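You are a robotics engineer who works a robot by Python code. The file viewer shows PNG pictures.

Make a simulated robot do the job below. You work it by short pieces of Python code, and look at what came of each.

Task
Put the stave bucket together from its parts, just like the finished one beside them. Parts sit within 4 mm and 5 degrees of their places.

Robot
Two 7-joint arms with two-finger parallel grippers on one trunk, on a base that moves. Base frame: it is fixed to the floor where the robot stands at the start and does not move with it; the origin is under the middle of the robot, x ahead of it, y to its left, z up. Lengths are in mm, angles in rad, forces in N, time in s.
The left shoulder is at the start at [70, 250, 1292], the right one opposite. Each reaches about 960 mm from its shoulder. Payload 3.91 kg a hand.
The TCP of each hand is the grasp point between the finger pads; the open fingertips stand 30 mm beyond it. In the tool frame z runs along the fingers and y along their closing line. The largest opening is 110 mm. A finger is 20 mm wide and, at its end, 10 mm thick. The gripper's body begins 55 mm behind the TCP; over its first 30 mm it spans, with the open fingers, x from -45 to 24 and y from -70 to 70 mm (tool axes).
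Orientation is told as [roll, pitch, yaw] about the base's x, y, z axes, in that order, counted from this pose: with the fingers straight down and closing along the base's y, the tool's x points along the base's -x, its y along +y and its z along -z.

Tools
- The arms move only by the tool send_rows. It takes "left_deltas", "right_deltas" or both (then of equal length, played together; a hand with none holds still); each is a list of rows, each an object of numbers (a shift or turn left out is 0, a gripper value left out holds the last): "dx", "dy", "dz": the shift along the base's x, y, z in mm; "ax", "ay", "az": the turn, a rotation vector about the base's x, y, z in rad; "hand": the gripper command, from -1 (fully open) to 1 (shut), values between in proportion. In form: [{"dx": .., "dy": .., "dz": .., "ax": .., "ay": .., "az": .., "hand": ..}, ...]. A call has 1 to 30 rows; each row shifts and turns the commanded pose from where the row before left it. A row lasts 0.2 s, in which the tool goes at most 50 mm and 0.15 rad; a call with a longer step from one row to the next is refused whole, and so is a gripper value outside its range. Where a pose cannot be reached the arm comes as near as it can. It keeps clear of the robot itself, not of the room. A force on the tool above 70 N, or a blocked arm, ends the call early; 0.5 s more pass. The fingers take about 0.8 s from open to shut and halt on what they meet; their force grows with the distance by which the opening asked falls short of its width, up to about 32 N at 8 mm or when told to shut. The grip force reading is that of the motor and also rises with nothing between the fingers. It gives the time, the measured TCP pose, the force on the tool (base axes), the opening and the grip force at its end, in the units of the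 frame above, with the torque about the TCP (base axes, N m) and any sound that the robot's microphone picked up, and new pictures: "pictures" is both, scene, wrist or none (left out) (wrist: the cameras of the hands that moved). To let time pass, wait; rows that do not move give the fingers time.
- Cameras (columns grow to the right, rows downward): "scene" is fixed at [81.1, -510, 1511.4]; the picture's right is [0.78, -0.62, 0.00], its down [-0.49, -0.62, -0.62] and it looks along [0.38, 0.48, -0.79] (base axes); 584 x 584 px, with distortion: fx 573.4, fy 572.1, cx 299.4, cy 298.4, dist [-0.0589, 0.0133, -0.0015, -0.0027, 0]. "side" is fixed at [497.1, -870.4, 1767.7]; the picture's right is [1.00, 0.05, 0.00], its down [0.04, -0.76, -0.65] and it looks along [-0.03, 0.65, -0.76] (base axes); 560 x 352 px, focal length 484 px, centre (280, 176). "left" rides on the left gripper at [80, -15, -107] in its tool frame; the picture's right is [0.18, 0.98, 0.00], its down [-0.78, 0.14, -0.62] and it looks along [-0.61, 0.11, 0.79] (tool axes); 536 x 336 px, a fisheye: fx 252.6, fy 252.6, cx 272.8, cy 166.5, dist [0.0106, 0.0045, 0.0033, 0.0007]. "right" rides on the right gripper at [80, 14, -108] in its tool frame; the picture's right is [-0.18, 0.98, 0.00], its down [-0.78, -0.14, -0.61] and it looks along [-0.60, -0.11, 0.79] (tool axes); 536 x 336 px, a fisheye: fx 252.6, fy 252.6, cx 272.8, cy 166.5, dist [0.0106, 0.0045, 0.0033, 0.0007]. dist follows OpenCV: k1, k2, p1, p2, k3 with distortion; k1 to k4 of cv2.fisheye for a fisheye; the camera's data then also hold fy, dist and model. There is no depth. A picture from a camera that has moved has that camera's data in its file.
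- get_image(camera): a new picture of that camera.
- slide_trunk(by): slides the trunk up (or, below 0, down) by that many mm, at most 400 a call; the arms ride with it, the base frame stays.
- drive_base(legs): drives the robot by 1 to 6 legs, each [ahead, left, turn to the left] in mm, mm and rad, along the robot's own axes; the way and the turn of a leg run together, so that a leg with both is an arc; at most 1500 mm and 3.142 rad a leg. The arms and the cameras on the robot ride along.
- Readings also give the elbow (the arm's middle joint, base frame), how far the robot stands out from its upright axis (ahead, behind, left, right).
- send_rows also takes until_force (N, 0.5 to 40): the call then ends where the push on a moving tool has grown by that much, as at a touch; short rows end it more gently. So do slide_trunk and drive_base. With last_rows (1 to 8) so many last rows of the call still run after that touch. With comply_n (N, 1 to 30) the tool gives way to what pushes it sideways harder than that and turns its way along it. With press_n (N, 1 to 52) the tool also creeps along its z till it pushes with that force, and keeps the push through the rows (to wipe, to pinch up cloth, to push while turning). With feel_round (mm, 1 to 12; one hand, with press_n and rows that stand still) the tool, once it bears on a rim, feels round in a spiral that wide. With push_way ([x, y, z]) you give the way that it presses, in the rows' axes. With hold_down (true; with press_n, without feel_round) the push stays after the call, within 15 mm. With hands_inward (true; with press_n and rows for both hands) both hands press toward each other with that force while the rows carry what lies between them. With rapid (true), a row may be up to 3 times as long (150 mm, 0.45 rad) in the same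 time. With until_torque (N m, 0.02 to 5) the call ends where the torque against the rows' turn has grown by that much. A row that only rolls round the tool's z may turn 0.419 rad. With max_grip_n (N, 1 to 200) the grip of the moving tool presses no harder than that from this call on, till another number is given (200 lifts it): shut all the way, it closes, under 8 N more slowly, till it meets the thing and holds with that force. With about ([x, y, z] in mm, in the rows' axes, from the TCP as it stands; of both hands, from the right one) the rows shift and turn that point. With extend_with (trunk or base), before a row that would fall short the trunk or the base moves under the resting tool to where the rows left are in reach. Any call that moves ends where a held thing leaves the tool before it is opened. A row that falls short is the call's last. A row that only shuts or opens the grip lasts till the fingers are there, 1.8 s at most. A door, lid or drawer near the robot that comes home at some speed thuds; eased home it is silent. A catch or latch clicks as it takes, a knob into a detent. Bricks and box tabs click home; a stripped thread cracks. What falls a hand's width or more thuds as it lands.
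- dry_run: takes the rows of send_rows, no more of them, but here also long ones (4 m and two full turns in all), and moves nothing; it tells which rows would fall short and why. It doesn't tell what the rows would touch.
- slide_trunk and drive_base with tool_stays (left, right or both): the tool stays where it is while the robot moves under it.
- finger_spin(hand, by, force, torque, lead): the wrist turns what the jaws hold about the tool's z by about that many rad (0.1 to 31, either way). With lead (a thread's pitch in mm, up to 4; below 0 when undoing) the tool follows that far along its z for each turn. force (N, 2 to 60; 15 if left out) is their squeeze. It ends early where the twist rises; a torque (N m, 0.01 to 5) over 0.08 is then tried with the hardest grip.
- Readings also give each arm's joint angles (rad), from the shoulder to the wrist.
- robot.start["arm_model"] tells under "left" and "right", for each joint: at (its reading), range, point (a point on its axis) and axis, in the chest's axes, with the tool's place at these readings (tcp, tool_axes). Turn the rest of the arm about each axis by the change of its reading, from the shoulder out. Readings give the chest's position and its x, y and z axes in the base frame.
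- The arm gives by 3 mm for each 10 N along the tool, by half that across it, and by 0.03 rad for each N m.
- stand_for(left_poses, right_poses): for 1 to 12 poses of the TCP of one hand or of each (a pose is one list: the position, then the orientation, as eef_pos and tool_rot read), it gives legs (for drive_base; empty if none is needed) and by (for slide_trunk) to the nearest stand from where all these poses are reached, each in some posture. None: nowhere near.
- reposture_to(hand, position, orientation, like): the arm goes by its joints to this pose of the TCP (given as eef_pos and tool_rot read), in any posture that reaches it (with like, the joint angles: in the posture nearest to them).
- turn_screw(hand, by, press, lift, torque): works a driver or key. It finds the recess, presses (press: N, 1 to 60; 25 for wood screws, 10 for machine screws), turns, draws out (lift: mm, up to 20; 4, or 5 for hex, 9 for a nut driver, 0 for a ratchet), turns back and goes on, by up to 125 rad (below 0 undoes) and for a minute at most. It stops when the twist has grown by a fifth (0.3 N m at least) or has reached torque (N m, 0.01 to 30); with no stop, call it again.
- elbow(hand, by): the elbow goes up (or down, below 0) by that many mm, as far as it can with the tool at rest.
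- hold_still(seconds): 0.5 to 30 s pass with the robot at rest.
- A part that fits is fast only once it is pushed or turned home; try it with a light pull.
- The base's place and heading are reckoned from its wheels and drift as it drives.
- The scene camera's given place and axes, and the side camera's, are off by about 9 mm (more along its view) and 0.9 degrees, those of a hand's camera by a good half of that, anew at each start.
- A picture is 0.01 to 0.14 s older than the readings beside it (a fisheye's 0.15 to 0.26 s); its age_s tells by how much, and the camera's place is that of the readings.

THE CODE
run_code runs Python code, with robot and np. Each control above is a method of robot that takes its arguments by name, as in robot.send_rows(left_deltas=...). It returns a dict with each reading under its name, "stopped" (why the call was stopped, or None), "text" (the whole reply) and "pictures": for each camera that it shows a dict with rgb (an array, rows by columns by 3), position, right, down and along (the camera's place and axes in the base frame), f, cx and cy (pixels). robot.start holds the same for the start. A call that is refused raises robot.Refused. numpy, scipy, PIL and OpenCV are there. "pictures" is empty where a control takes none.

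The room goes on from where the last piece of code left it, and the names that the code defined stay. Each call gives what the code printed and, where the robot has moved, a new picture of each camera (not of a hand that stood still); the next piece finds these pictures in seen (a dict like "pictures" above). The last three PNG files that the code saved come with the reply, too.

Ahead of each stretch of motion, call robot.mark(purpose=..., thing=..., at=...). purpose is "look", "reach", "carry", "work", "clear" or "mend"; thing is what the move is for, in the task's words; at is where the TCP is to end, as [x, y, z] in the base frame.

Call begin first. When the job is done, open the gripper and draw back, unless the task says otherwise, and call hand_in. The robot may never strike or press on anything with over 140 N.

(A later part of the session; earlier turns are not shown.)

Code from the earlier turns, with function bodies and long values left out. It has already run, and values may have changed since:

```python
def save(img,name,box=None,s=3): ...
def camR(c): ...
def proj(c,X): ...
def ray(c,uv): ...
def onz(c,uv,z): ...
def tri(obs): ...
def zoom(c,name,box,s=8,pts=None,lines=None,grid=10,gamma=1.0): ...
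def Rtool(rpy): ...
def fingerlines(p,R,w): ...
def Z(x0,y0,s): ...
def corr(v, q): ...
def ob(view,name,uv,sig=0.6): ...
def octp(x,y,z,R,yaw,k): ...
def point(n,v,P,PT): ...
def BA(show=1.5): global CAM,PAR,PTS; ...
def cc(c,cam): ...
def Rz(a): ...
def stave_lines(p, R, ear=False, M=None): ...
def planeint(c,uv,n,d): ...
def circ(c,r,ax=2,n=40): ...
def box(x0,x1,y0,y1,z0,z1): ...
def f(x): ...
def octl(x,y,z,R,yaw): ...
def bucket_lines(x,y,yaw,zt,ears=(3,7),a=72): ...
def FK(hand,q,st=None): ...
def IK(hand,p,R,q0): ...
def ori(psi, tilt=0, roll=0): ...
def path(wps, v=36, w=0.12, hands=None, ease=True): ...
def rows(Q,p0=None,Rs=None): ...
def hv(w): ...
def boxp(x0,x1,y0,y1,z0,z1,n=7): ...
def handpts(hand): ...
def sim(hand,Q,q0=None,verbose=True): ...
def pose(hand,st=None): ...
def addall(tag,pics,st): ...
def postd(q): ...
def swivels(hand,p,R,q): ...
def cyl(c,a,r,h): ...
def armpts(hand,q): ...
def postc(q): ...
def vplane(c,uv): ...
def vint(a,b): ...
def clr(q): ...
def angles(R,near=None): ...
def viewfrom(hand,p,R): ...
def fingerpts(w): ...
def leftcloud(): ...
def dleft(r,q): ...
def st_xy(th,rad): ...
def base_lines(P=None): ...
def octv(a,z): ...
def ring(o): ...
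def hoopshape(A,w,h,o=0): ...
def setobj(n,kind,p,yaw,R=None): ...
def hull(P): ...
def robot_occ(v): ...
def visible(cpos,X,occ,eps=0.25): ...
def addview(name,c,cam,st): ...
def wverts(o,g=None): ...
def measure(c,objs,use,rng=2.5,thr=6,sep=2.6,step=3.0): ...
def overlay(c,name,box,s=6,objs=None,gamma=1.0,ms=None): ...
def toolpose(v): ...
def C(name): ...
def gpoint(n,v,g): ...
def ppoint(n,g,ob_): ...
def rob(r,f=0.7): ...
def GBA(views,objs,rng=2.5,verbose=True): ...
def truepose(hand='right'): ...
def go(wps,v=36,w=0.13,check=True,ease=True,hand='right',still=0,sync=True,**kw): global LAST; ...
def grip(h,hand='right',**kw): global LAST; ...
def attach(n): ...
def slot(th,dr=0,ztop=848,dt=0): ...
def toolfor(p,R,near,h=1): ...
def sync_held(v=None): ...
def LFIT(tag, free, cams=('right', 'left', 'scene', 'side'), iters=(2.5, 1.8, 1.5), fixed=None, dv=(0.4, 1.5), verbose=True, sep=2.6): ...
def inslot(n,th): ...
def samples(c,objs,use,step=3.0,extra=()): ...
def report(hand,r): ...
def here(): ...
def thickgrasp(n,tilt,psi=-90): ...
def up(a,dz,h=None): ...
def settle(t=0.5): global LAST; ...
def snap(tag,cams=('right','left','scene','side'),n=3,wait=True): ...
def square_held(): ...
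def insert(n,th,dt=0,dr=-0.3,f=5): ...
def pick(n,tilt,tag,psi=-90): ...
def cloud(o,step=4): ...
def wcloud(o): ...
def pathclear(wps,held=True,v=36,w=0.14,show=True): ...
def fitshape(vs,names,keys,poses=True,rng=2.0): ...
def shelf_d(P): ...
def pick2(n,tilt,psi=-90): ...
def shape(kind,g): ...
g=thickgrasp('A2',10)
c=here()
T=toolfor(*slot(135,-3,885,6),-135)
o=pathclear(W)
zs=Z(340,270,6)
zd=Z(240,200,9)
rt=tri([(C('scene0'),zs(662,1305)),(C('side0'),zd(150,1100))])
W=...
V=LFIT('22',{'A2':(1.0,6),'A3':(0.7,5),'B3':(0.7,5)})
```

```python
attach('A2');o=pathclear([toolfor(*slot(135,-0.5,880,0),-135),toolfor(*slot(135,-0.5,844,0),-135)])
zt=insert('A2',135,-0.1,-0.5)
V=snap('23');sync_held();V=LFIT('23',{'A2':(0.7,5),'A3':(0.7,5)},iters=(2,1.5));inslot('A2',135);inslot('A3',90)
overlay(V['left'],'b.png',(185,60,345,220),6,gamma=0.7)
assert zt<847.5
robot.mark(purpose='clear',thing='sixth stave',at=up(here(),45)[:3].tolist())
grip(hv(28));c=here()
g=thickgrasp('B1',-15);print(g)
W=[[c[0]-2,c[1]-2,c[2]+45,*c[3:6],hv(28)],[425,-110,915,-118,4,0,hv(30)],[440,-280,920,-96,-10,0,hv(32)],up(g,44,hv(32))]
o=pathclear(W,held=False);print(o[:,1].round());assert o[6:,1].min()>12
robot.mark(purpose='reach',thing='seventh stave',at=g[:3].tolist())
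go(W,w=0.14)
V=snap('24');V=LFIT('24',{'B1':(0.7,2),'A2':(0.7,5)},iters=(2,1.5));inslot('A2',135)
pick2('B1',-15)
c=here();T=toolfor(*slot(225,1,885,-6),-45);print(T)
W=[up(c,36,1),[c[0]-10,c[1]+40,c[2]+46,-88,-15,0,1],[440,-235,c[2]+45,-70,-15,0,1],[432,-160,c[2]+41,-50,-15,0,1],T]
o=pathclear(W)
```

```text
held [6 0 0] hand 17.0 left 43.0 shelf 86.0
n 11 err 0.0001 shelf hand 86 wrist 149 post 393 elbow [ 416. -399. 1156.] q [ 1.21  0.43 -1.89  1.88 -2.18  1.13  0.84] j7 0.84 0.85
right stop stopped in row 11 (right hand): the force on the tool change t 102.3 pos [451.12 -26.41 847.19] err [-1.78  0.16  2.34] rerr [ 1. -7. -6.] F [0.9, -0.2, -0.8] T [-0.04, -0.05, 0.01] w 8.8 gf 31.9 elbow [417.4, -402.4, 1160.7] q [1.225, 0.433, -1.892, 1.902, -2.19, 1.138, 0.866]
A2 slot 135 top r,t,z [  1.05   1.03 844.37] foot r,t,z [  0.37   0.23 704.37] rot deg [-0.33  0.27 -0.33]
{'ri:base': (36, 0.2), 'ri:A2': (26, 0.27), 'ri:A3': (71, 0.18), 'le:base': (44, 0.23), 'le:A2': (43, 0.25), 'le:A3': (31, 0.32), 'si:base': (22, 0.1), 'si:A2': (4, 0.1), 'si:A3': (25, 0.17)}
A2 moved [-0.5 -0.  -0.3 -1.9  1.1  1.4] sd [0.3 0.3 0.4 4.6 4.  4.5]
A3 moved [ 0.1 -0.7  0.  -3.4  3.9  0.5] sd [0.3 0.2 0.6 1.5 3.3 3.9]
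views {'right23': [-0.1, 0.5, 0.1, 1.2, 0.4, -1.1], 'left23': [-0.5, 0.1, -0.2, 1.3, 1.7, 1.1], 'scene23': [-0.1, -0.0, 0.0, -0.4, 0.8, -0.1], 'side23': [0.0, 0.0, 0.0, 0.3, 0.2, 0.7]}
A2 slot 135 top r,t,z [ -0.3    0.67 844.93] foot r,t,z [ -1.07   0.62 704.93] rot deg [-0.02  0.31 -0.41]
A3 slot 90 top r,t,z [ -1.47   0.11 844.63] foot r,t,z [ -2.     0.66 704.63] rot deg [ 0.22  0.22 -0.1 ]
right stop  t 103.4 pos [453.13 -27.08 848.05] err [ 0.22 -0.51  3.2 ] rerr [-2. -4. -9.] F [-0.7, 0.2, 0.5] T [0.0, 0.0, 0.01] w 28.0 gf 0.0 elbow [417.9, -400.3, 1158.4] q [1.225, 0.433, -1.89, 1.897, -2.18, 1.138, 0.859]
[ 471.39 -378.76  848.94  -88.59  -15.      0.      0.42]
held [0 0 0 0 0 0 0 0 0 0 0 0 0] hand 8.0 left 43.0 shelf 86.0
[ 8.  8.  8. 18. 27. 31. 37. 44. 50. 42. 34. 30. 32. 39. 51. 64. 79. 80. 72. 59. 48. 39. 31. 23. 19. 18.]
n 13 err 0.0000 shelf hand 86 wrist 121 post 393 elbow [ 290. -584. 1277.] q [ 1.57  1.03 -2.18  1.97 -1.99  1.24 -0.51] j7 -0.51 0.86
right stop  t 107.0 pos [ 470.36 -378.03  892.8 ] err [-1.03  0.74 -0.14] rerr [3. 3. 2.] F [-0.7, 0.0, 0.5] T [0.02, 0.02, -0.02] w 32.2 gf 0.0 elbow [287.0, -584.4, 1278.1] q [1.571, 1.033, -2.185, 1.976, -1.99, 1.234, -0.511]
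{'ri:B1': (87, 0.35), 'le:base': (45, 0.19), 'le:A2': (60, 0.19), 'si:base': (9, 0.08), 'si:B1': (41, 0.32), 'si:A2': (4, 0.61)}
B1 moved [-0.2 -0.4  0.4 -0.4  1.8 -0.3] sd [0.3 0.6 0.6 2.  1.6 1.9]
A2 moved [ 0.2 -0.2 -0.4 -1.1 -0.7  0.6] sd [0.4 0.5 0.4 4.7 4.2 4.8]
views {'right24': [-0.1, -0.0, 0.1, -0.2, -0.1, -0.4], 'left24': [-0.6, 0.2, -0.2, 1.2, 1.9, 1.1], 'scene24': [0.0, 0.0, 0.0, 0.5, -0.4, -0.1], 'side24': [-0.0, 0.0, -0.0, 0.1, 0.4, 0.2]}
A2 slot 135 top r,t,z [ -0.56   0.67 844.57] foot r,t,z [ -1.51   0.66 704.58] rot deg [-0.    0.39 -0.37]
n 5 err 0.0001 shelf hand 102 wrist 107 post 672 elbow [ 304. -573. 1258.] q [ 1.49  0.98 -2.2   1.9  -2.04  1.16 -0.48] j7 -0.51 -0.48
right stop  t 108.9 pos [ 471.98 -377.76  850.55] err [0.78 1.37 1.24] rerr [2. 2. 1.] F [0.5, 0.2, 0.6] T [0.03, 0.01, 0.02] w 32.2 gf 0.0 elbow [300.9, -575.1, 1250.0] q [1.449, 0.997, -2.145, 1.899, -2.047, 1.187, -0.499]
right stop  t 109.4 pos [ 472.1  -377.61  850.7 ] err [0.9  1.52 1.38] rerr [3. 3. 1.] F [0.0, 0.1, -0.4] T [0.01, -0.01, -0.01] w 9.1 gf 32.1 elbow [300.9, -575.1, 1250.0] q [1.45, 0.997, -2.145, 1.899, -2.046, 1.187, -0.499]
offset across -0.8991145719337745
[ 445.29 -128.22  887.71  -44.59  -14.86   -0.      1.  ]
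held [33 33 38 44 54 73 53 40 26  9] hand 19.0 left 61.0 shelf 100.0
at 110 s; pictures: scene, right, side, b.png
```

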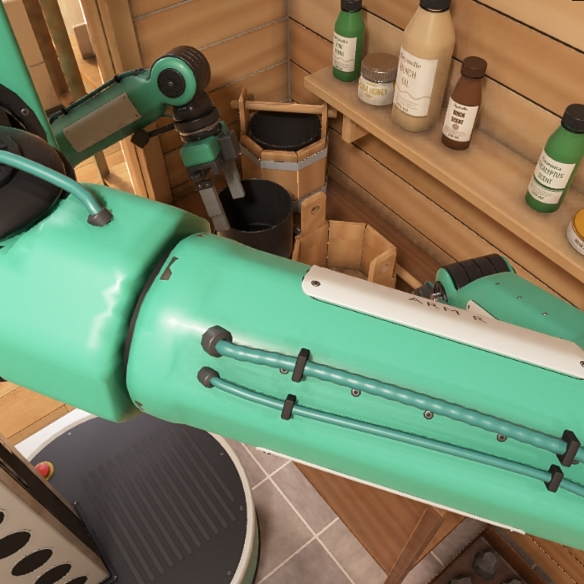

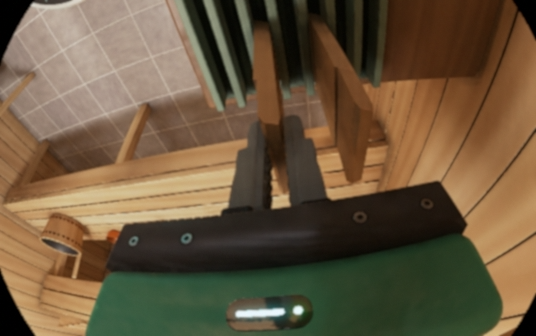

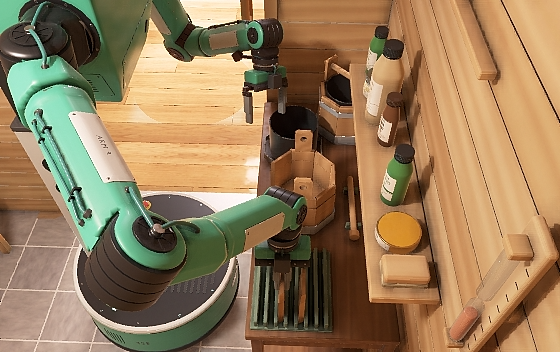

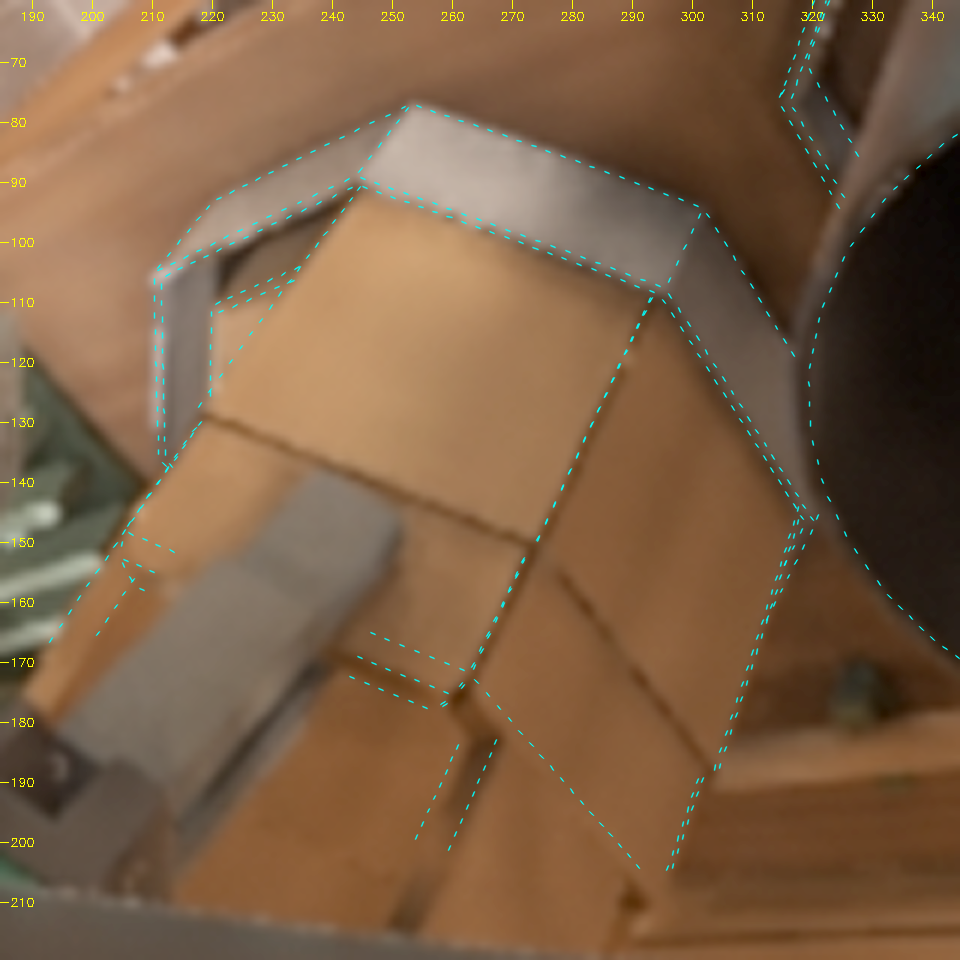

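```python
robot.mark(purpose='carry',thing='seventh stave into the base',at=toolfor(*slot(225,0,846),-45)[:3].tolist())
go(W,w=0.14)
V=snap('25');sync_held();inslot('B1',225)
V=LFIT('25',{'B1':(1.0,6),'A2':(0.7,5),'B3':(0.7,5)});inslot('B1',225);inslot('A2',135);inslot('B3',270)
overlay(V['right'],'a.png',(200,0,500,220),5,gamma=0.7);overlay(V['left'],'b.png',(160,60,320,220),7,gamma=0.7);overlay(V['side'],'c.png',(255,120,365,250),8)
```

```text
n 10 err 0.0000 shelf hand 100 wrist 106 post 437 elbow [ 428. -422. 1243.] q [ 1.47  0.49 -2.11  2.05 -2.12  1.32 -0.62] j7 -0.62 -0.38
right stop  t 112.9 pos [ 445.91 -127.78  887.38] err [ 0.62  0.43 -0.33] rerr [ 0. -6. -2.] F [-0.1, 0.1, 0.1] T [0.02, 0.02, 0.03] w 9.1 gf 31.6 elbow [427.5, -423.2, 1236.8] q [1.457, 0.496, -2.094, 2.061, -2.136, 1.332, -0.618]
B1 slot 225 top r,t,z [  0.26  -5.83 884.73] foot r,t,z [ -0.4   -5.22 744.73] rot deg [ 0.25  0.27 -0.14]
{'ri:base': (18, 0.58), 'ri:B1': (68, 0.24), 'ri:B3': (4, 0.33), 'le:base': (46, 0.14), 'le:B1': (34, 0.14), 'le:A2': (57, 0.17), 'le:B3': (1, 0.61), 'si:base': (25, 0.17), 'si:A2': (7, 0.68), 'si:B3': (37, 0.3)}
B1 moved [ 0.  -1.3  1.4  1.1 -2.7 -0.8] sd [0.4 0.5 0.7 3.3 3.1 4.1]
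A2 moved [ 0.2 -0.5  0.2 -1.2  0.1  0.9] sd [0.4 0.5 0.4 4.7 4.1 4.8]
B3 moved [ 0.  -0.3 -0.   1.2  0.9 -0.3] sd [0.4 0.5 0.6 4.9 4.6 5. ]
views {'right25': [-0.3, -0.1, 0.1, 0.6, 1.9, 0.7], 'left25': [0.3, 0.4, 0.1, 1.4, -0.8, -0.0], 'scene25': [-0.0, -0.0, 0.0, -0.2, 0.6, -0.0], 'side25': [-0.0, 0.0, -0.0, 0.1, 0.2, 0.2]}
B1 slot 225 top r,t,z [  1.13  -4.9  886.12] foot r,t,z [  0.09  -4.12 746.13] rot deg [ 0.32  0.43 -0.18]
A2 slot 135 top r,t,z [ -1.05   0.9  844.74] foot r,t,z [ -2.1    1.04 704.75] rot deg [ 0.05  0.43 -0.32]
B3 slot 270 top r,t,z [  0.41   0.83 844.51] foot r,t,z [ -0.95   1.21 704.51] rot deg [ 0.15  0.56 -0.2 ]
at 113 s; pictures: scene, right, side, a.png, b.png, c.png
```

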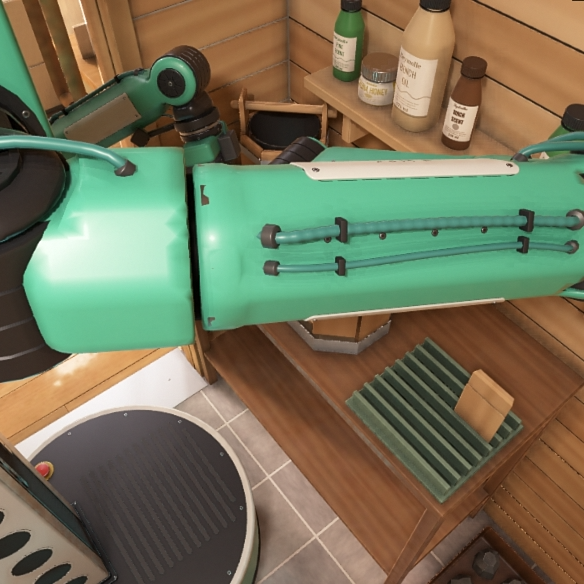

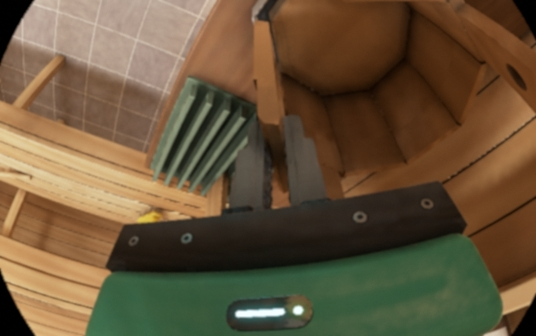

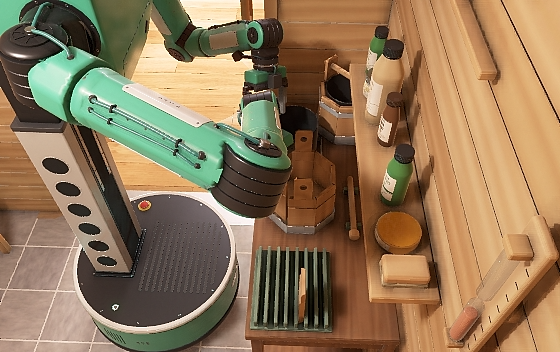

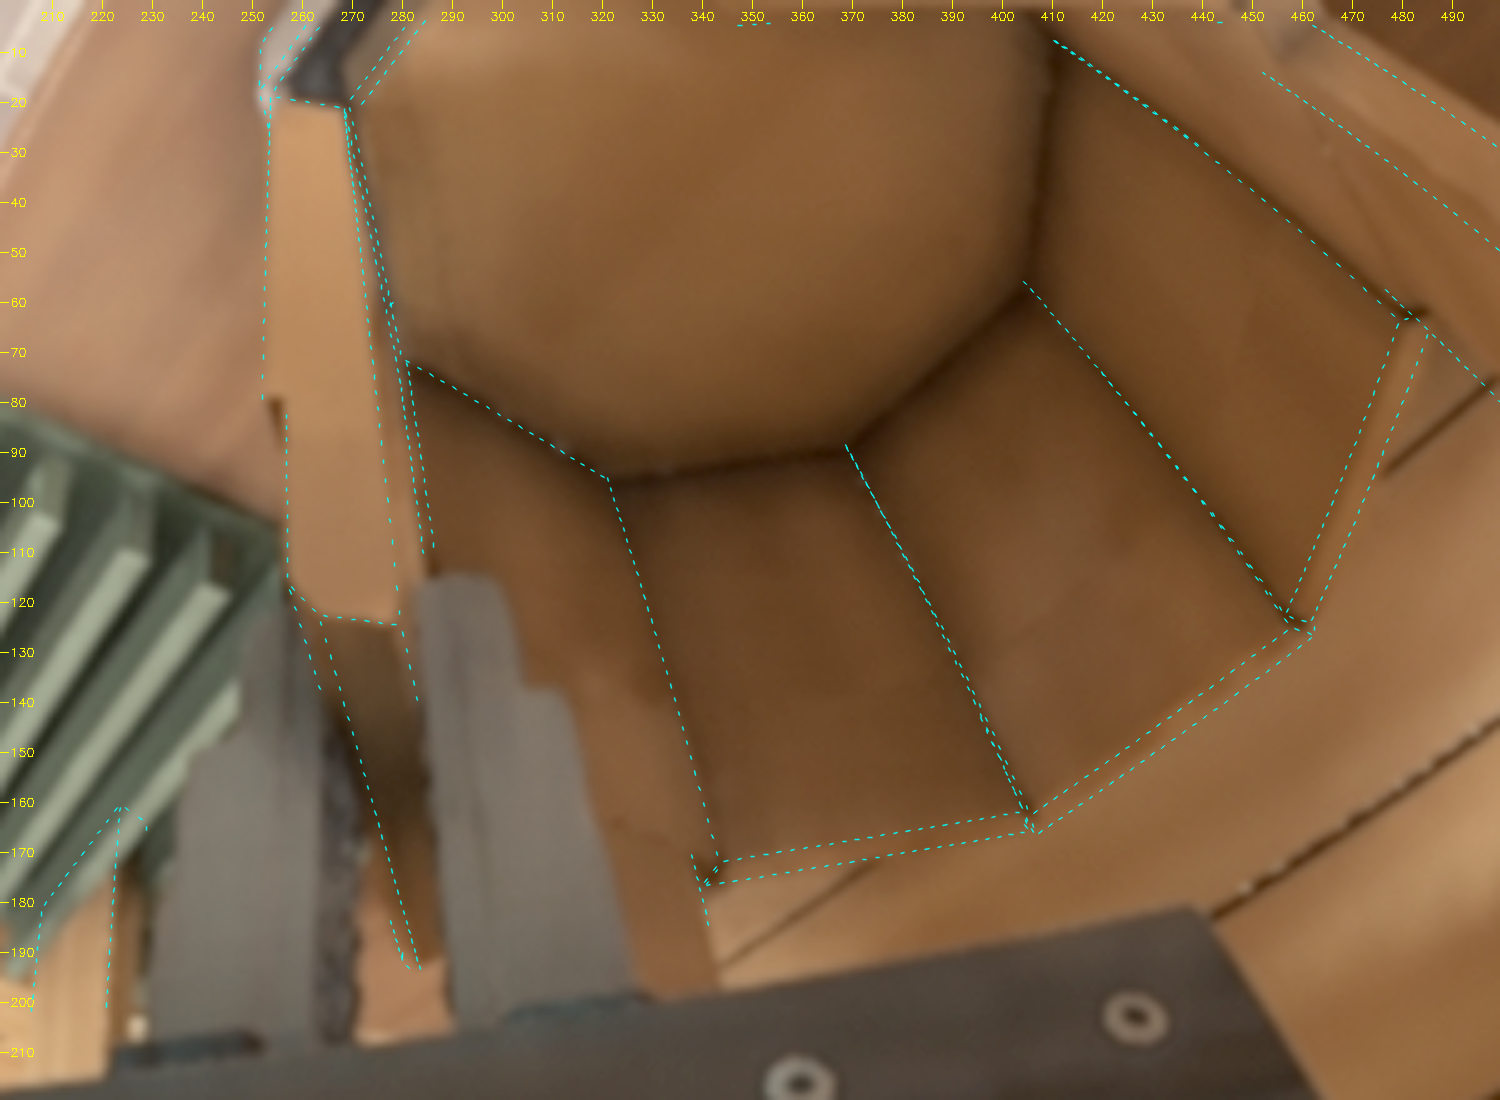

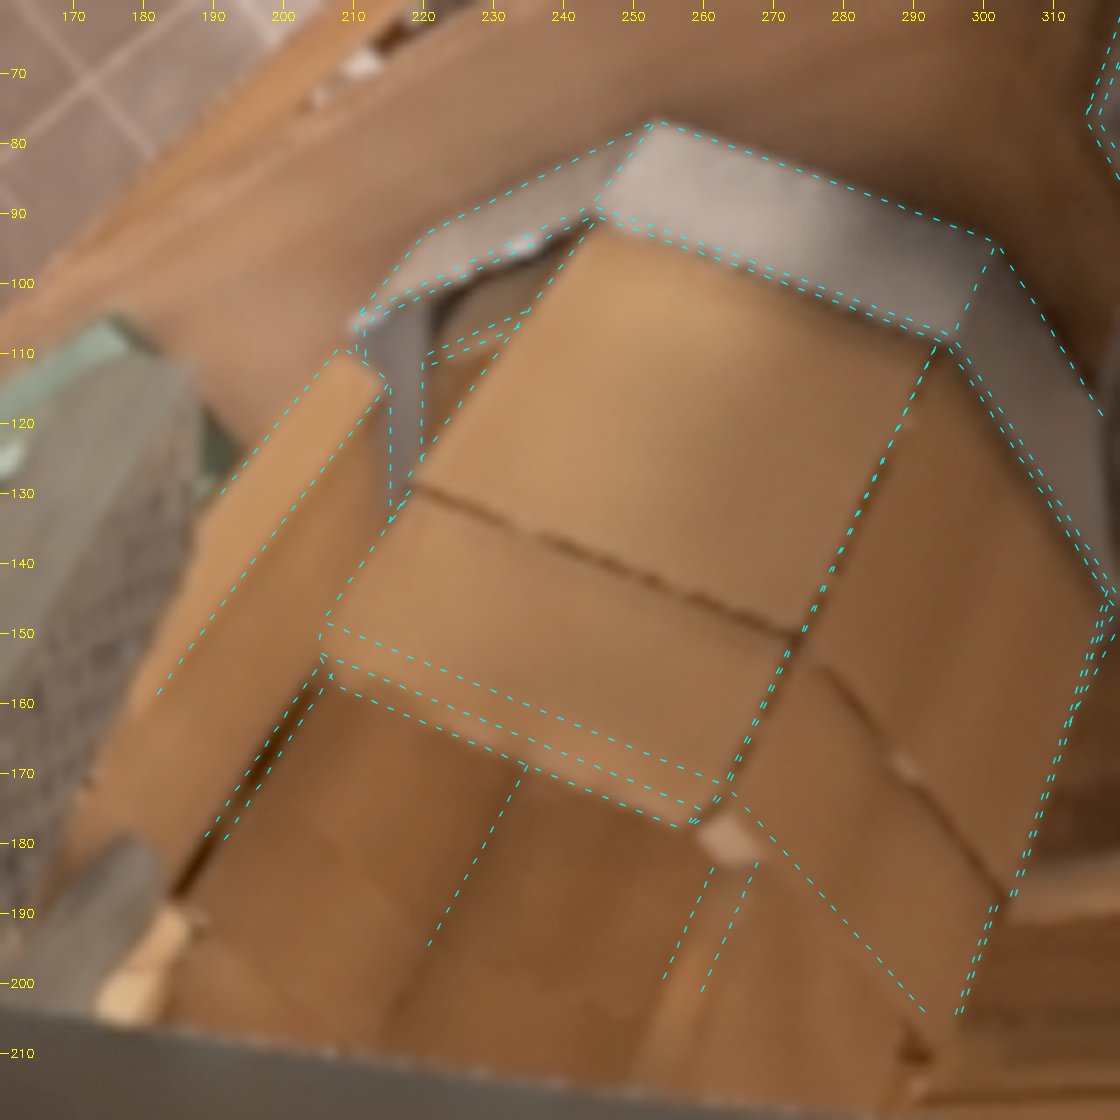

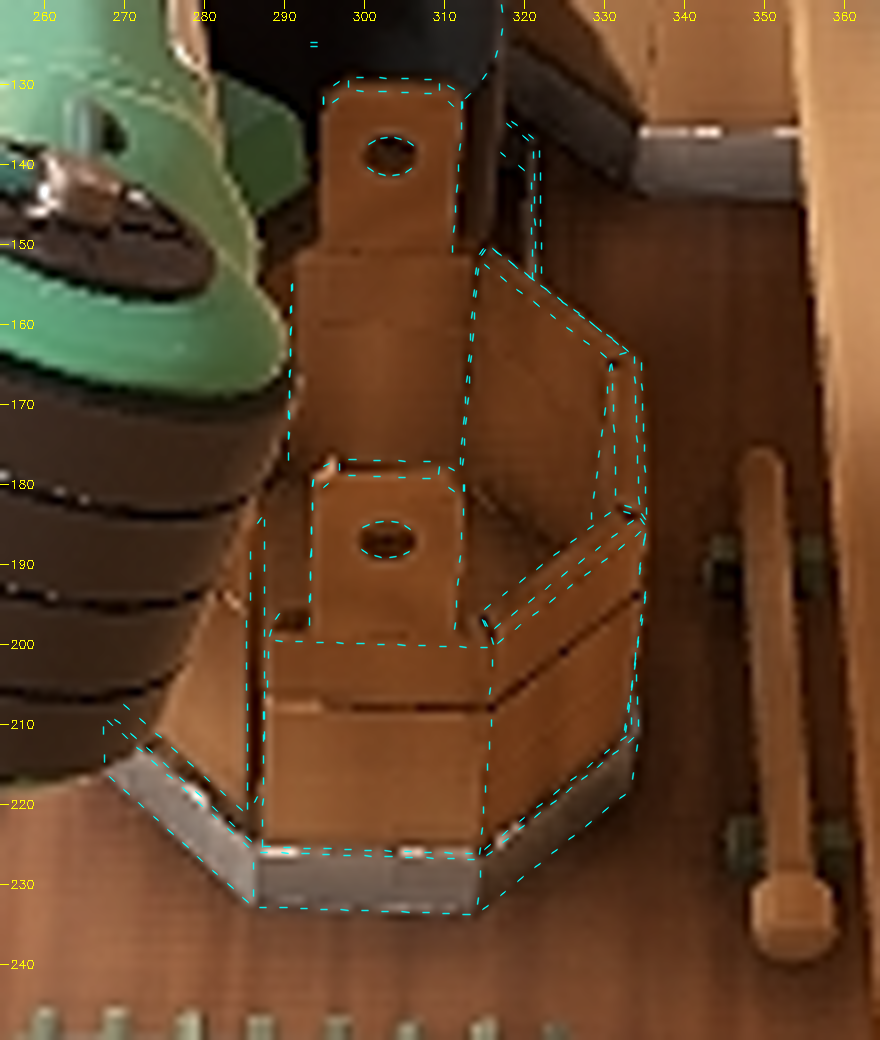

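```python
attach('B1');o=pathclear([toolfor(*slot(225,-0.5,880,0),-45),toolfor(*slot(225,-0.5,844,0),-45)]);assert o[:,1].min()>8
zt=insert('B1',225,0.5,-0.6)
V=snap('26');sync_held();V=LFIT('26',{'B1':(0.7,5)},iters=(2,1.5));inslot('B1',225)
overlay(V['left'],'b.png',(160,60,320,220),6,gamma=0.7)
assert zt<847.5
robot.mark(purpose='clear',thing='seventh stave',at=up(here(),45)[:3].tolist())
grip(hv(28));c=here()
g=thickgrasp('B2',-5);print(g)
W=[[c[0]-4,c[1]+1,c[2]+45,*c[3:6],hv(28)],[425,-175,925,-52,-13,0,hv(30)],[465,-300,920,-78,-8,0,hv(32)],up(g,44,hv(32))]
o=pathclear(W,held=False);print(o[:,1].round());assert o[5:,1].min()>12
robot.mark(purpose='reach',thing='last stave',at=g[:3].tolist())
go(W,w=0.14)
V=snap('27');V=LFIT('27',{'B2':(0.7,2),'B1':(0.7,5)},iters=(2,1.5));inslot('B1',225)
pick2('B2',-5)
c=here();T=toolfor(*slot(180,9,885,0),-90);print(T)
W=[up(c,36,1),[c[0]-22,c[1]+30,c[2]+46,-89,-5,0,1],[420,-235,c[2]+45,-89,-5,0,1],[395,-130,c[2]+43,-89.3,-5,0,1],[402,-84,c[2]+40,-89.5,-5,0,1],T]
o=pathclear(W)
```

```text
held [6 1 0] hand 21.0 left 48.0 shelf 133.0
n 11 err 0.0001 shelf hand 132 wrist 161 post 437 elbow [ 425. -417. 1212.] q [ 1.39  0.47 -2.12  1.97 -2.18  1.27 -0.64] j7 -0.65 -0.62
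right stop stopped in row 11 (right hand): the force on the tool change t 116.2 pos [ 450.4  -132.06  846.67] err [-0.44 -1.54  3.33] rerr [ 1. -8.  3.] F [0.7, 0.7, -0.6] T [0.07, -0.11, -0.03] w 9.1 gf 31.9 elbow [425.9, -421.0, 1213.8] q [1.391, 0.483, -2.122, 1.986, -2.197, 1.283, -0.635]
B1 slot 225 top r,t,z [  0.97   1.27 845.39] foot r,t,z [  0.1    1.99 705.4 ] rot deg [0.3  0.36 0.16]
{'ri:base': (73, 0.38), 'ri:B1': (62, 0.15), 'le:base': (44, 0.18), 'le:B1': (27, 0.12), 'si:base': (24, 0.15), 'si:B1': (7, 0.59)}
B1 moved [-0.3 -0.3  0.2  1.4 -2.2 -2.4] sd [0.3 0.4 0.5 3.8 3.3 3.7]
views {'right26': [-0.6, -0.0, 0.4, 0.5, 2.7, 1.3], 'left26': [-0.2, 0.1, -0.4, 0.8, 0.6, 0.6], 'scene26': [-0.0, -0.0, 0.0, -0.2, 0.6, -0.0], 'side26': [0.0, 0.0, -0.0, 0.2, -0.1, 0.1]}
B1 slot 225 top r,t,z [  0.05   0.86 845.81] foot r,t,z [ -0.75   1.3  705.81] rot deg [0.18 0.33 0.11]
right stop  t 117.2 pos [ 450.46 -130.4   845.42] err [-0.38  0.12  2.09] rerr [-1.  1.  3.] F [-0.2, 0.5, 0.0] T [0.02, -0.01, 0.01] w 28.3 gf 0.1 elbow [421.7, -419.1, 1212.5] q [1.393, 0.482, -2.121, 1.983, -2.187, 1.283, -0.642]
[ 517.25 -381.81  849.77  -88.76   -5.      0.      0.42]
held [0 0 0 0 0 0 0 0 0 0 0] hand 6.0 left 48.0 shelf 55.0
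[ 6.  8.  8. 14. 26. 26. 27. 32. 39. 45. 53. 64. 72. 85. 72. 58. 46. 37. 30. 24. 19. 19.]
n 11 err 0.0001 shelf hand 55 wrist 78 post 438 elbow [ 282. -588. 1264.] q [ 1.51  1.05 -2.04  1.82 -1.81  1.13 -0.74] j7 -0.74 -0.56
right stop  t 119.9 pos [ 518.26 -383.17  896.92] err [ 1.01 -1.36  3.16] rerr [ 3.  4. -2.] F [0.3, 0.4, 0.4] T [0.01, -0.01, -0.02] w 32.3 gf 0.1 elbow [279.7, -592.4, 1263.5] q [1.485, 1.061, -2.018, 1.822, -1.819, 1.143, -0.747]
{'ri:B2': (88, 0.26), 'le:base': (44, 0.13), 'le:B1': (47, 0.18), 'si:B2': (20, 0.26)}
B2 moved [-0.4  0.4 -0.1  0.2  0.6  0. ] sd [0.4 0.5 0.6 1.9 1.6 1.9]
B1 moved [-0.   0.1 -0.3  0.2  0.  -2.1] sd [0.4 0.6 0.6 4.9 4.2 4.7]
views {'right27': [0.2, 0.1, 0.0, 0.2, -0.6, -0.4], 'left27': [-0.3, 0.1, -0.4, 1.3, 0.7, 1.4], 'scene27': [0.1, 0.1, -0.0, 0.7, -0.8, -0.2], 'side27': [-0.0, 0.0, -0.0, 0.1, 0.4, -0.0]}
B1 slot 225 top r,t,z [  0.03   0.81 845.54] foot r,t,z [ -0.79   1.23 705.55] rot deg [ 0.17  0.34 -0.01]
n 5 err 0.0000 shelf hand 56 wrist 64 post 708 elbow [ 293. -578. 1244.] q [ 1.41  1.01 -2.04  1.75 -1.86  1.06 -0.73] j7 -0.75 -0.73
right stop  t 121.8 pos [ 519.77 -382.43  847.25] err [ 2.91 -1.02 -2.38] rerr [-4.  0. -0.] F [-1.2, 0.1, 0.6] T [-0.01, 0.0, 0.02] w 32.3 gf 0.0 elbow [297.9, -577.7, 1244.9] q [1.438, 1.004, -2.072, 1.754, -1.854, 1.052, -0.723]
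right stop  t 122.3 pos [ 519.85 -382.27  847.41] err [ 2.98 -0.86 -2.21] rerr [-3.  2. -0.] F [-1.2, 0.1, 0.2] T [0.0, 0.01, 0.02] w 9.3 gf 32.2 elbow [297.9, -577.7, 1244.9] q [1.438, 1.004, -2.072, 1.752, -1.852, 1.052, -0.724]
offset across -2.9626186203722478
[422.08 -80.05 884.63 -89.59  -5.25  -0.     1.  ]
held [179 179 161 132 105  85  68  52  35  25  24   8] hand 20.0 left 37.0 shelf 53.0
at 123 s; pictures: scene, right, side, b.png
```

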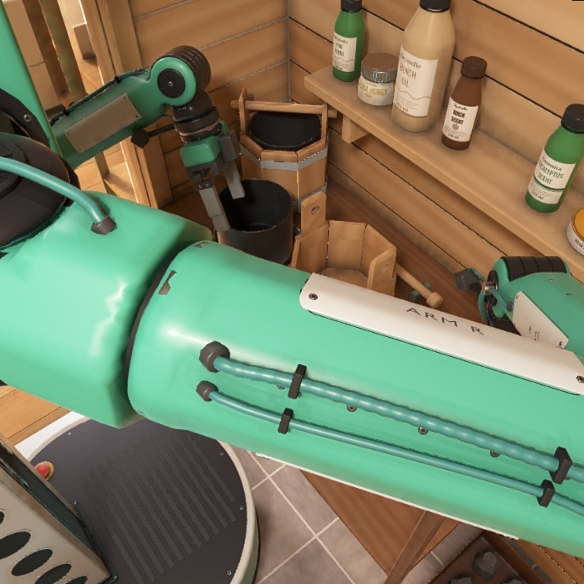

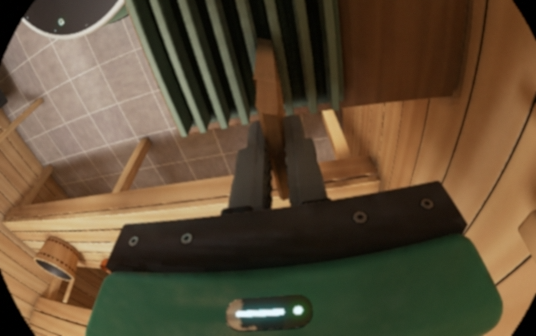

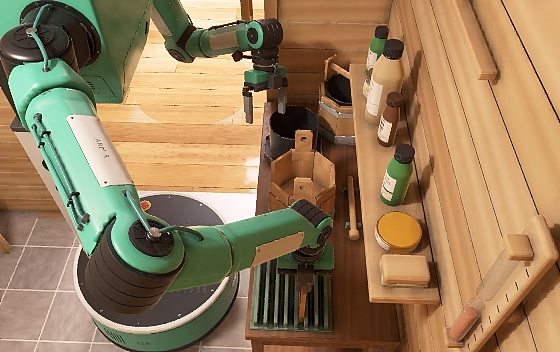

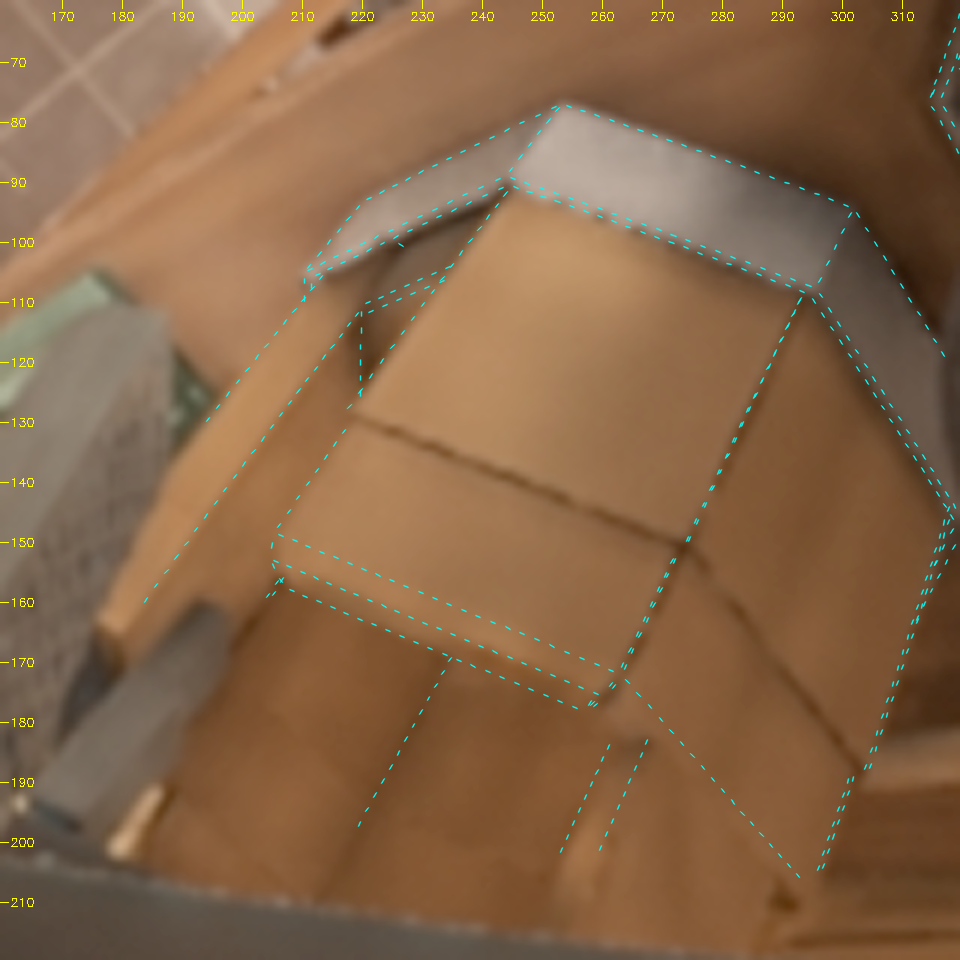

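```python
T=toolfor(*slot(180,14,885,0),-90)
W=[up(c-[2,0,0,0,0,0,0],37,1),[c[0]-24,c[1]+30,c[2]+48,-89,-5,0,1],[420,-235,c[2]+47,-89,-5,0,1],[394,-135,c[2]+44,-89.3,-5,0,1],[399,-86,c[2]+41,-89.5,-5,0,1],T]
o=pathclear(W)
robot.mark(purpose='carry',thing='last stave into the base',at=toolfor(*slot(180,0,846),-90)[:3].tolist())
go(W,w=0.14)
V=snap('28');sync_held();inslot('B2',180)
V=LFIT('28',{'B2':(1.0,6),'A2':(0.7,5),'B1':(0.7,5)});inslot('B2',180);inslot('A2',135);inslot('B1',225)
overlay(V['right'],'a.png',(200,0,500,220),5,gamma=0.7);overlay(V['left'],'b.png',(160,50,320,210),7,gamma=0.7)
```

```text
held [179 179 162 134 107  86  68  54  38  26  25  12] hand 22.0 left 35.0 shelf 53.0
n 12 err 0.0001 shelf hand 53 wrist 60 post 406 elbow [ 428. -410. 1203.] q [ 1.37  0.46 -1.96  2.01 -1.95  1.32  0.08] j7 -0.73 0.11
right stop  t 125.6 pos [413.17 -80.54 884.93] err [-3.91 -0.46  0.29] rerr [ 7. -3.  2.] F [0.3, 0.0, 0.0] T [-0.02, 0.01, 0.0] w 9.0 gf 31.9 elbow [427.3, -413.8, 1203.9] q [1.354, 0.463, -1.958, 2.021, -1.972, 1.319, 0.086]
B2 slot 180 top r,t,z [ 17.88   0.65 885.33] foot r,t,z [ 17.3   -0.29 745.33] rot deg [-0.38  0.24  0.15]
{'ri:base': (38, 0.46), 'ri:B1': (33, 0.31), 'ri:A2': (50, 0.35), 'ri:B2': (81, 0.3), 'le:base': (37, 0.19), 'le:A2': (54, 0.32), 'le:B2': (51, 0.1), 'si:base': (25, 0.2), 'si:B1': (5, 0.53), 'si:A2': (7, 0.22)}
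B2 moved [-0.2 -1.6  0.8 -5.1 -1.6 -4.5] sd [0.2 0.5 0.8 4.4 2.2 3.7]
A2 moved [-0.3  0.3 -0.  -0.4  0.1  1.1] sd [0.3 0.3 0.4 4.6 4.2 4.4]
B1 moved [ 0.1 -0.1 -0.  -1.  -0.1 -0. ] sd [0.4 0.5 0.6 4.6 4.2 4.8]
views {'right28': [0.2, 0.3, 0.3, 1.0, 0.7, -0.9], 'left28': [-0.2, 0.1, -0.4, 1.0, 1.0, 0.5], 'scene28': [0.0, 0.0, 0.0, 0.0, 0.0, 0.0], 'side28': [0.0, 0.0, -0.0, 0.2, -0.1, 0.2]}
B2 slot 180 top r,t,z [ 18.07   2.22 886.11] foot r,t,z [ 17.27   2.   746.12] rot deg [-0.09  0.33 -0.11]
A2 slot 135 top r,t,z [ -0.65   0.9  844.71] foot r,t,z [ -1.74   1.08 704.71] rot deg [ 0.07  0.45 -0.26]
B1 slot 225 top r,t,z [  0.04   0.92 845.53] foot r,t,z [ -0.69   1.45 705.54] rot deg [ 0.22  0.3  -0.01]
at 126 s; pictures: scene, right, side, a.png, b.png
```

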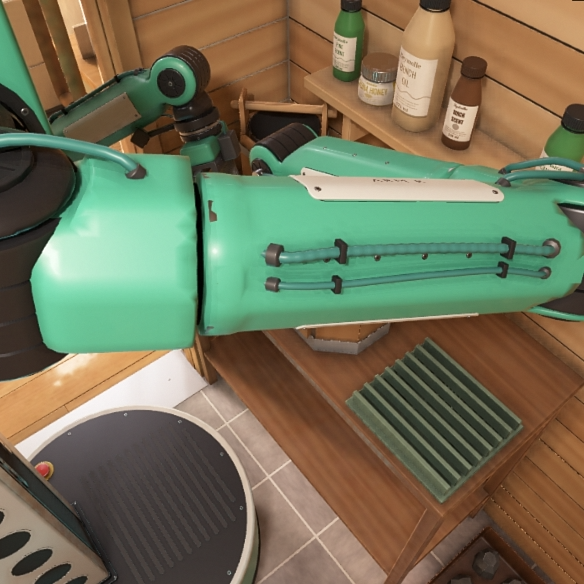

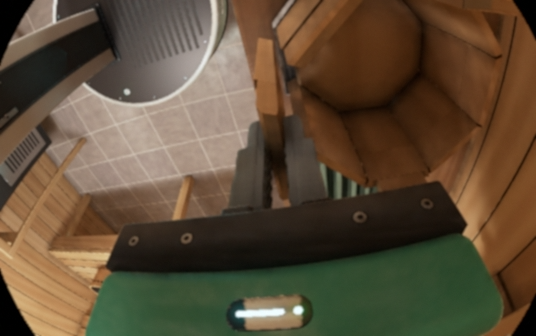

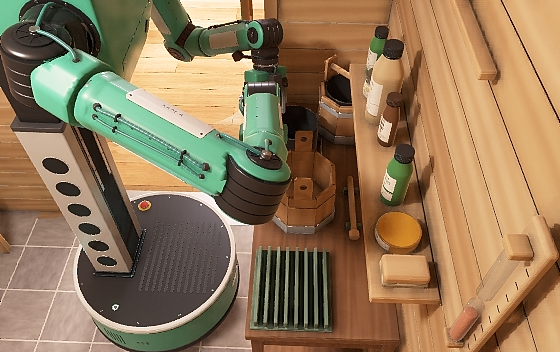

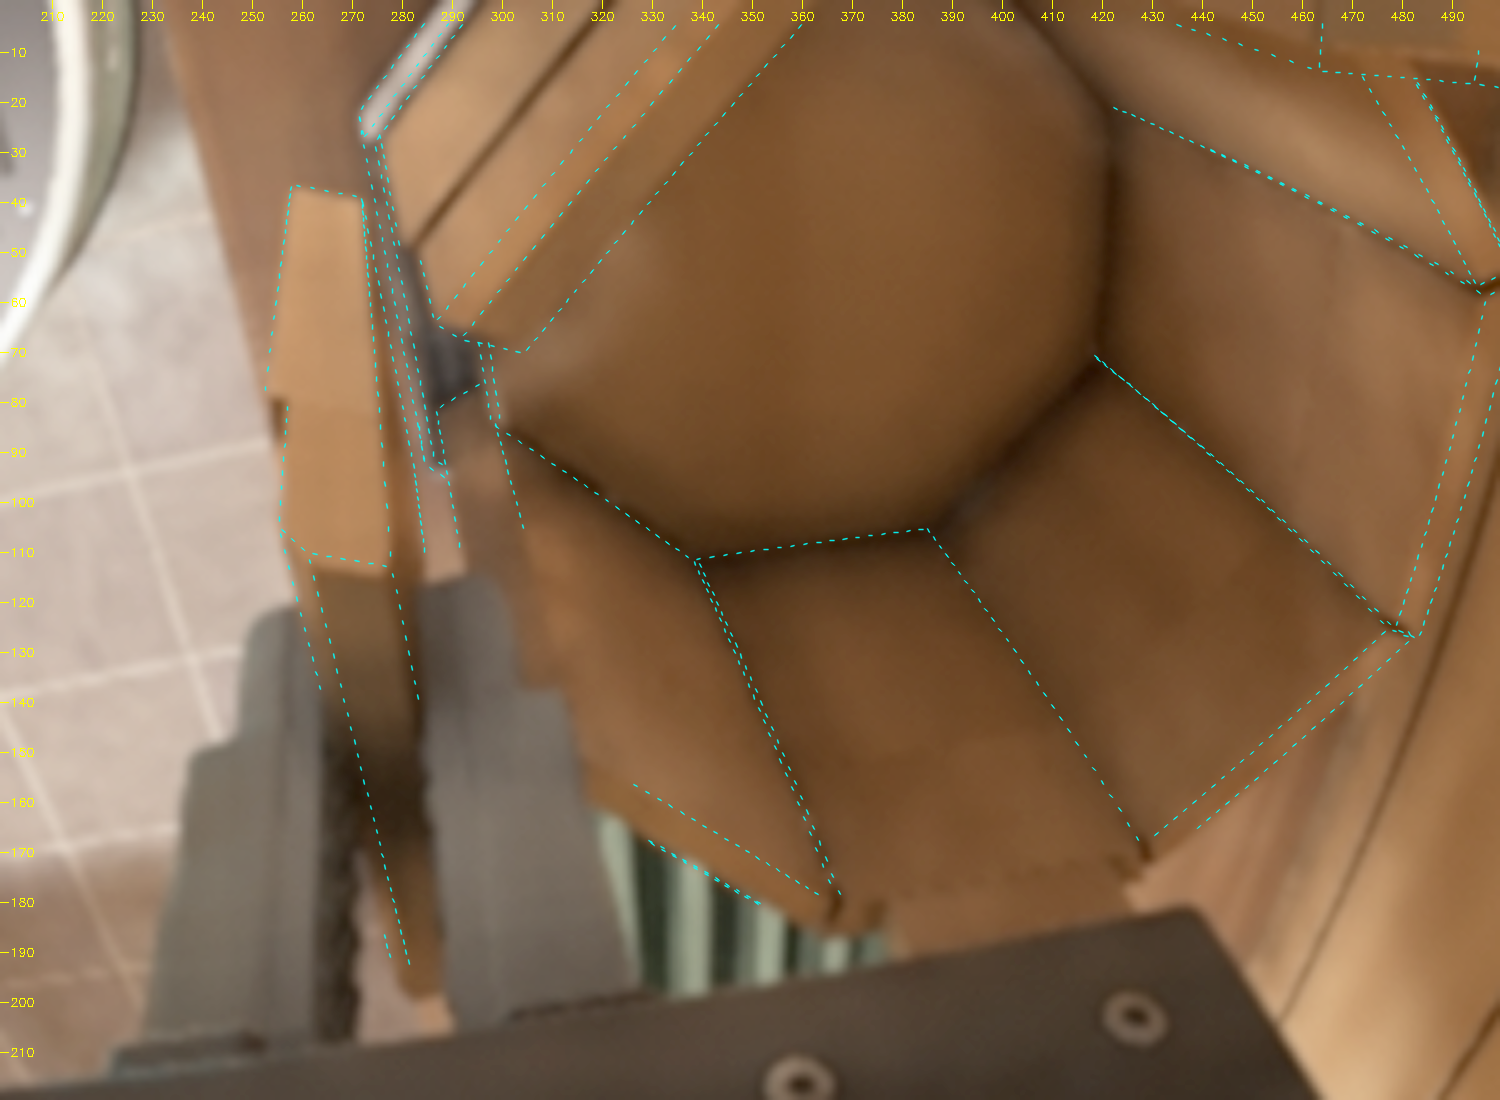

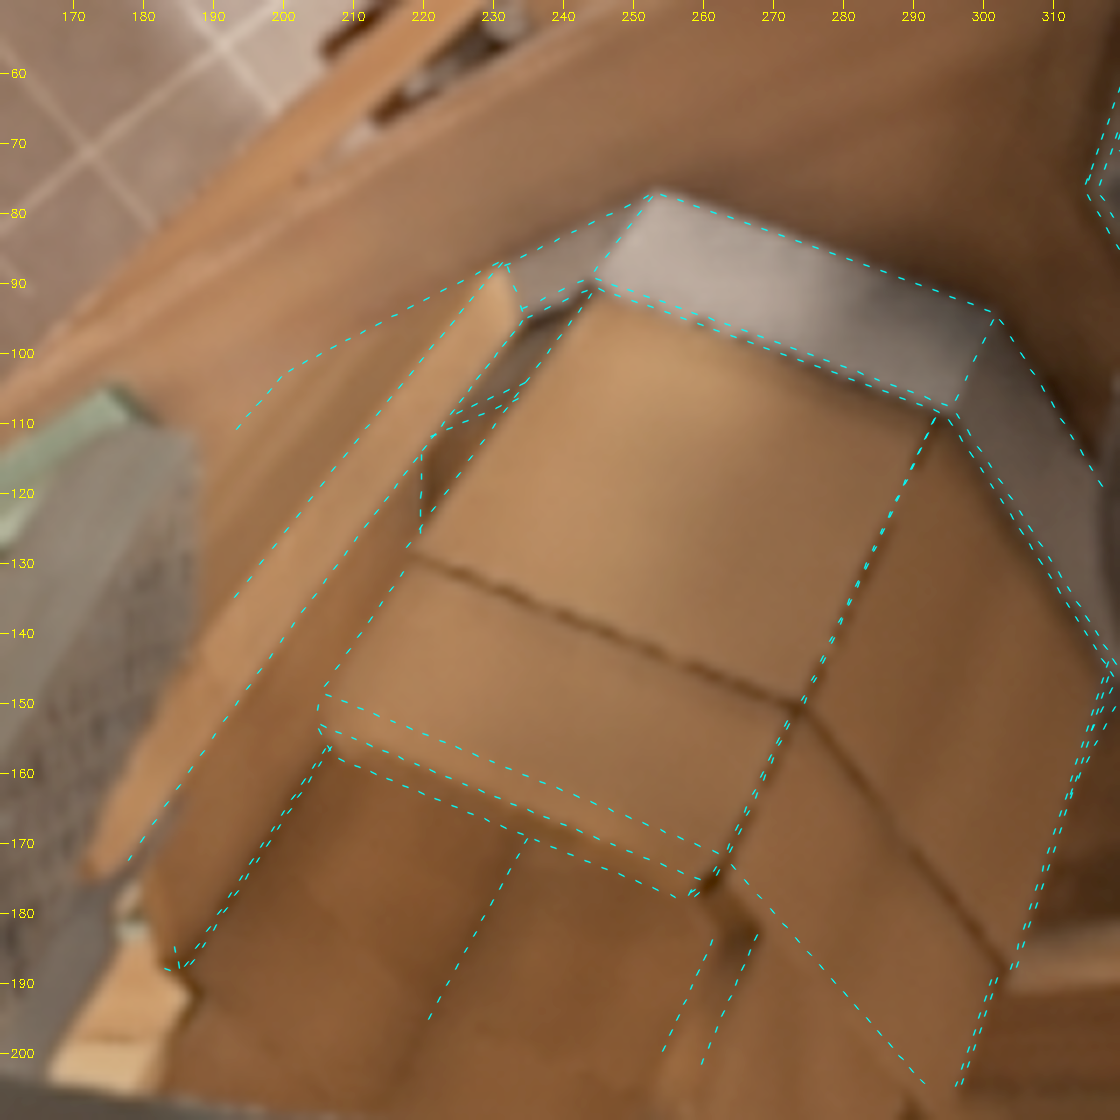

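```python
attach('B2');W=[toolfor(*slot(180,7,885,0.9),-90),toolfor(*slot(180,-0.3,883,0.9),-90),toolfor(*slot(180,-0.5,876,0.8),-90),toolfor(*slot(180,-0.5,866,0.8),-90),toolfor(*slot(180,-0.3,842,0.7),-90)]
o=pathclear(W);assert o[:,1].min()>8
r=go(W,v=5,until_force=6);sync_held();top,foot=inslot('B2',180)
V=snap('29');sync_held();V=LFIT('29',{'B2':(0.7,5),'A2':(0.7,5),'B1':(0.7,5)},iters=(2,1.5));inslot('B2',180);inslot('A2',135);inslot('B1',225)
overlay(V['right'],'a.png',(200,0,500,220),5,gamma=0.7);overlay(V['left'],'b.png',(160,50,320,210),7,gamma=0.7)
```

```text
held [8 0 0] hand 19.0 left 37.0 shelf 137.0
n 13 err 0.0001 shelf hand 137 wrist 152 post 406 elbow [ 425. -401. 1182.] q [ 1.3   0.43 -1.99  1.9  -2.01  1.26  0.02] j7 0.02 0.08
right stop stopped in row 13 (right hand): the force on the tool change t 129.4 pos [434.28 -78.77 844.13] err [2.73 0.36 3.27] rerr [-7. -0. -2.] F [-0.4, -1.9, 1.1] T [-0.07, 0.04, 0.0] w 9.0 gf 32.2 elbow [423.8, -402.6, 1182.5] q [1.297, 0.435, -1.976, 1.897, -1.998, 1.274, 0.019]
B2 slot 180 top r,t,z [ -3.04   0.36 845.29] foot r,t,z [ -3.06   1.4  705.29] rot deg [ 0.42  0.01 -0.14]
{'ri:base': (49, 0.49), 'ri:A2': (75, 0.15), 'ri:B2': (31, 0.34), 'le:base': (42, 0.18), 'le:B1': (4, 0.09), 'le:A2': (60, 0.17), 'le:B2': (7, 0.81), 'si:base': (24, 0.17), 'si:B1': (5, 0.36), 'si:A2': (3, 0.9)}
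B2 moved [-0.6 -0.6 -0.   0.4  0.3  2.2] sd [0.3 0.4 0.6 5.  4.6 4.2]
A2 moved [ 0.3 -0.1  0.   0.1 -2.1 -1.2] sd [0.2 0.3 0.4 4.  3.5 3.3]
B1 moved [-0.2  0.  -0.   0.1  0.5 -0.6] sd [0.6 0.7 0.7 5.  4.7 4.9]
views {'right29': [-0.1, 0.4, 0.2, 1.8, 1.0, -0.1], 'left29': [-0.2, 0.1, -0.4, 1.3, 0.7, 1.1], 'scene29': [0.0, 0.0, 0.0, 0.0, 0.0, 0.0], 'side29': [0.0, 0.0, -0.0, 0.3, -0.1, 0.1]}
B2 slot 180 top r,t,z [ -2.38   0.98 845.21] foot r,t,z [ -2.38   1.89 705.22] rot deg [ 0.37 -0.   -0.01]
A2 slot 135 top r,t,z [ -0.97   0.79 844.72] foot r,t,z [ -2.27   0.76 704.72] rot deg [-0.01  0.53 -0.33]
B1 slot 225 top r,t,z [  0.15   0.78 845.53] foot r,t,z [ -0.54   1.25 705.53] rot deg [ 0.19  0.28 -0.04]
at 130 s; pictures: scene, right, side, a.png, b.png
```

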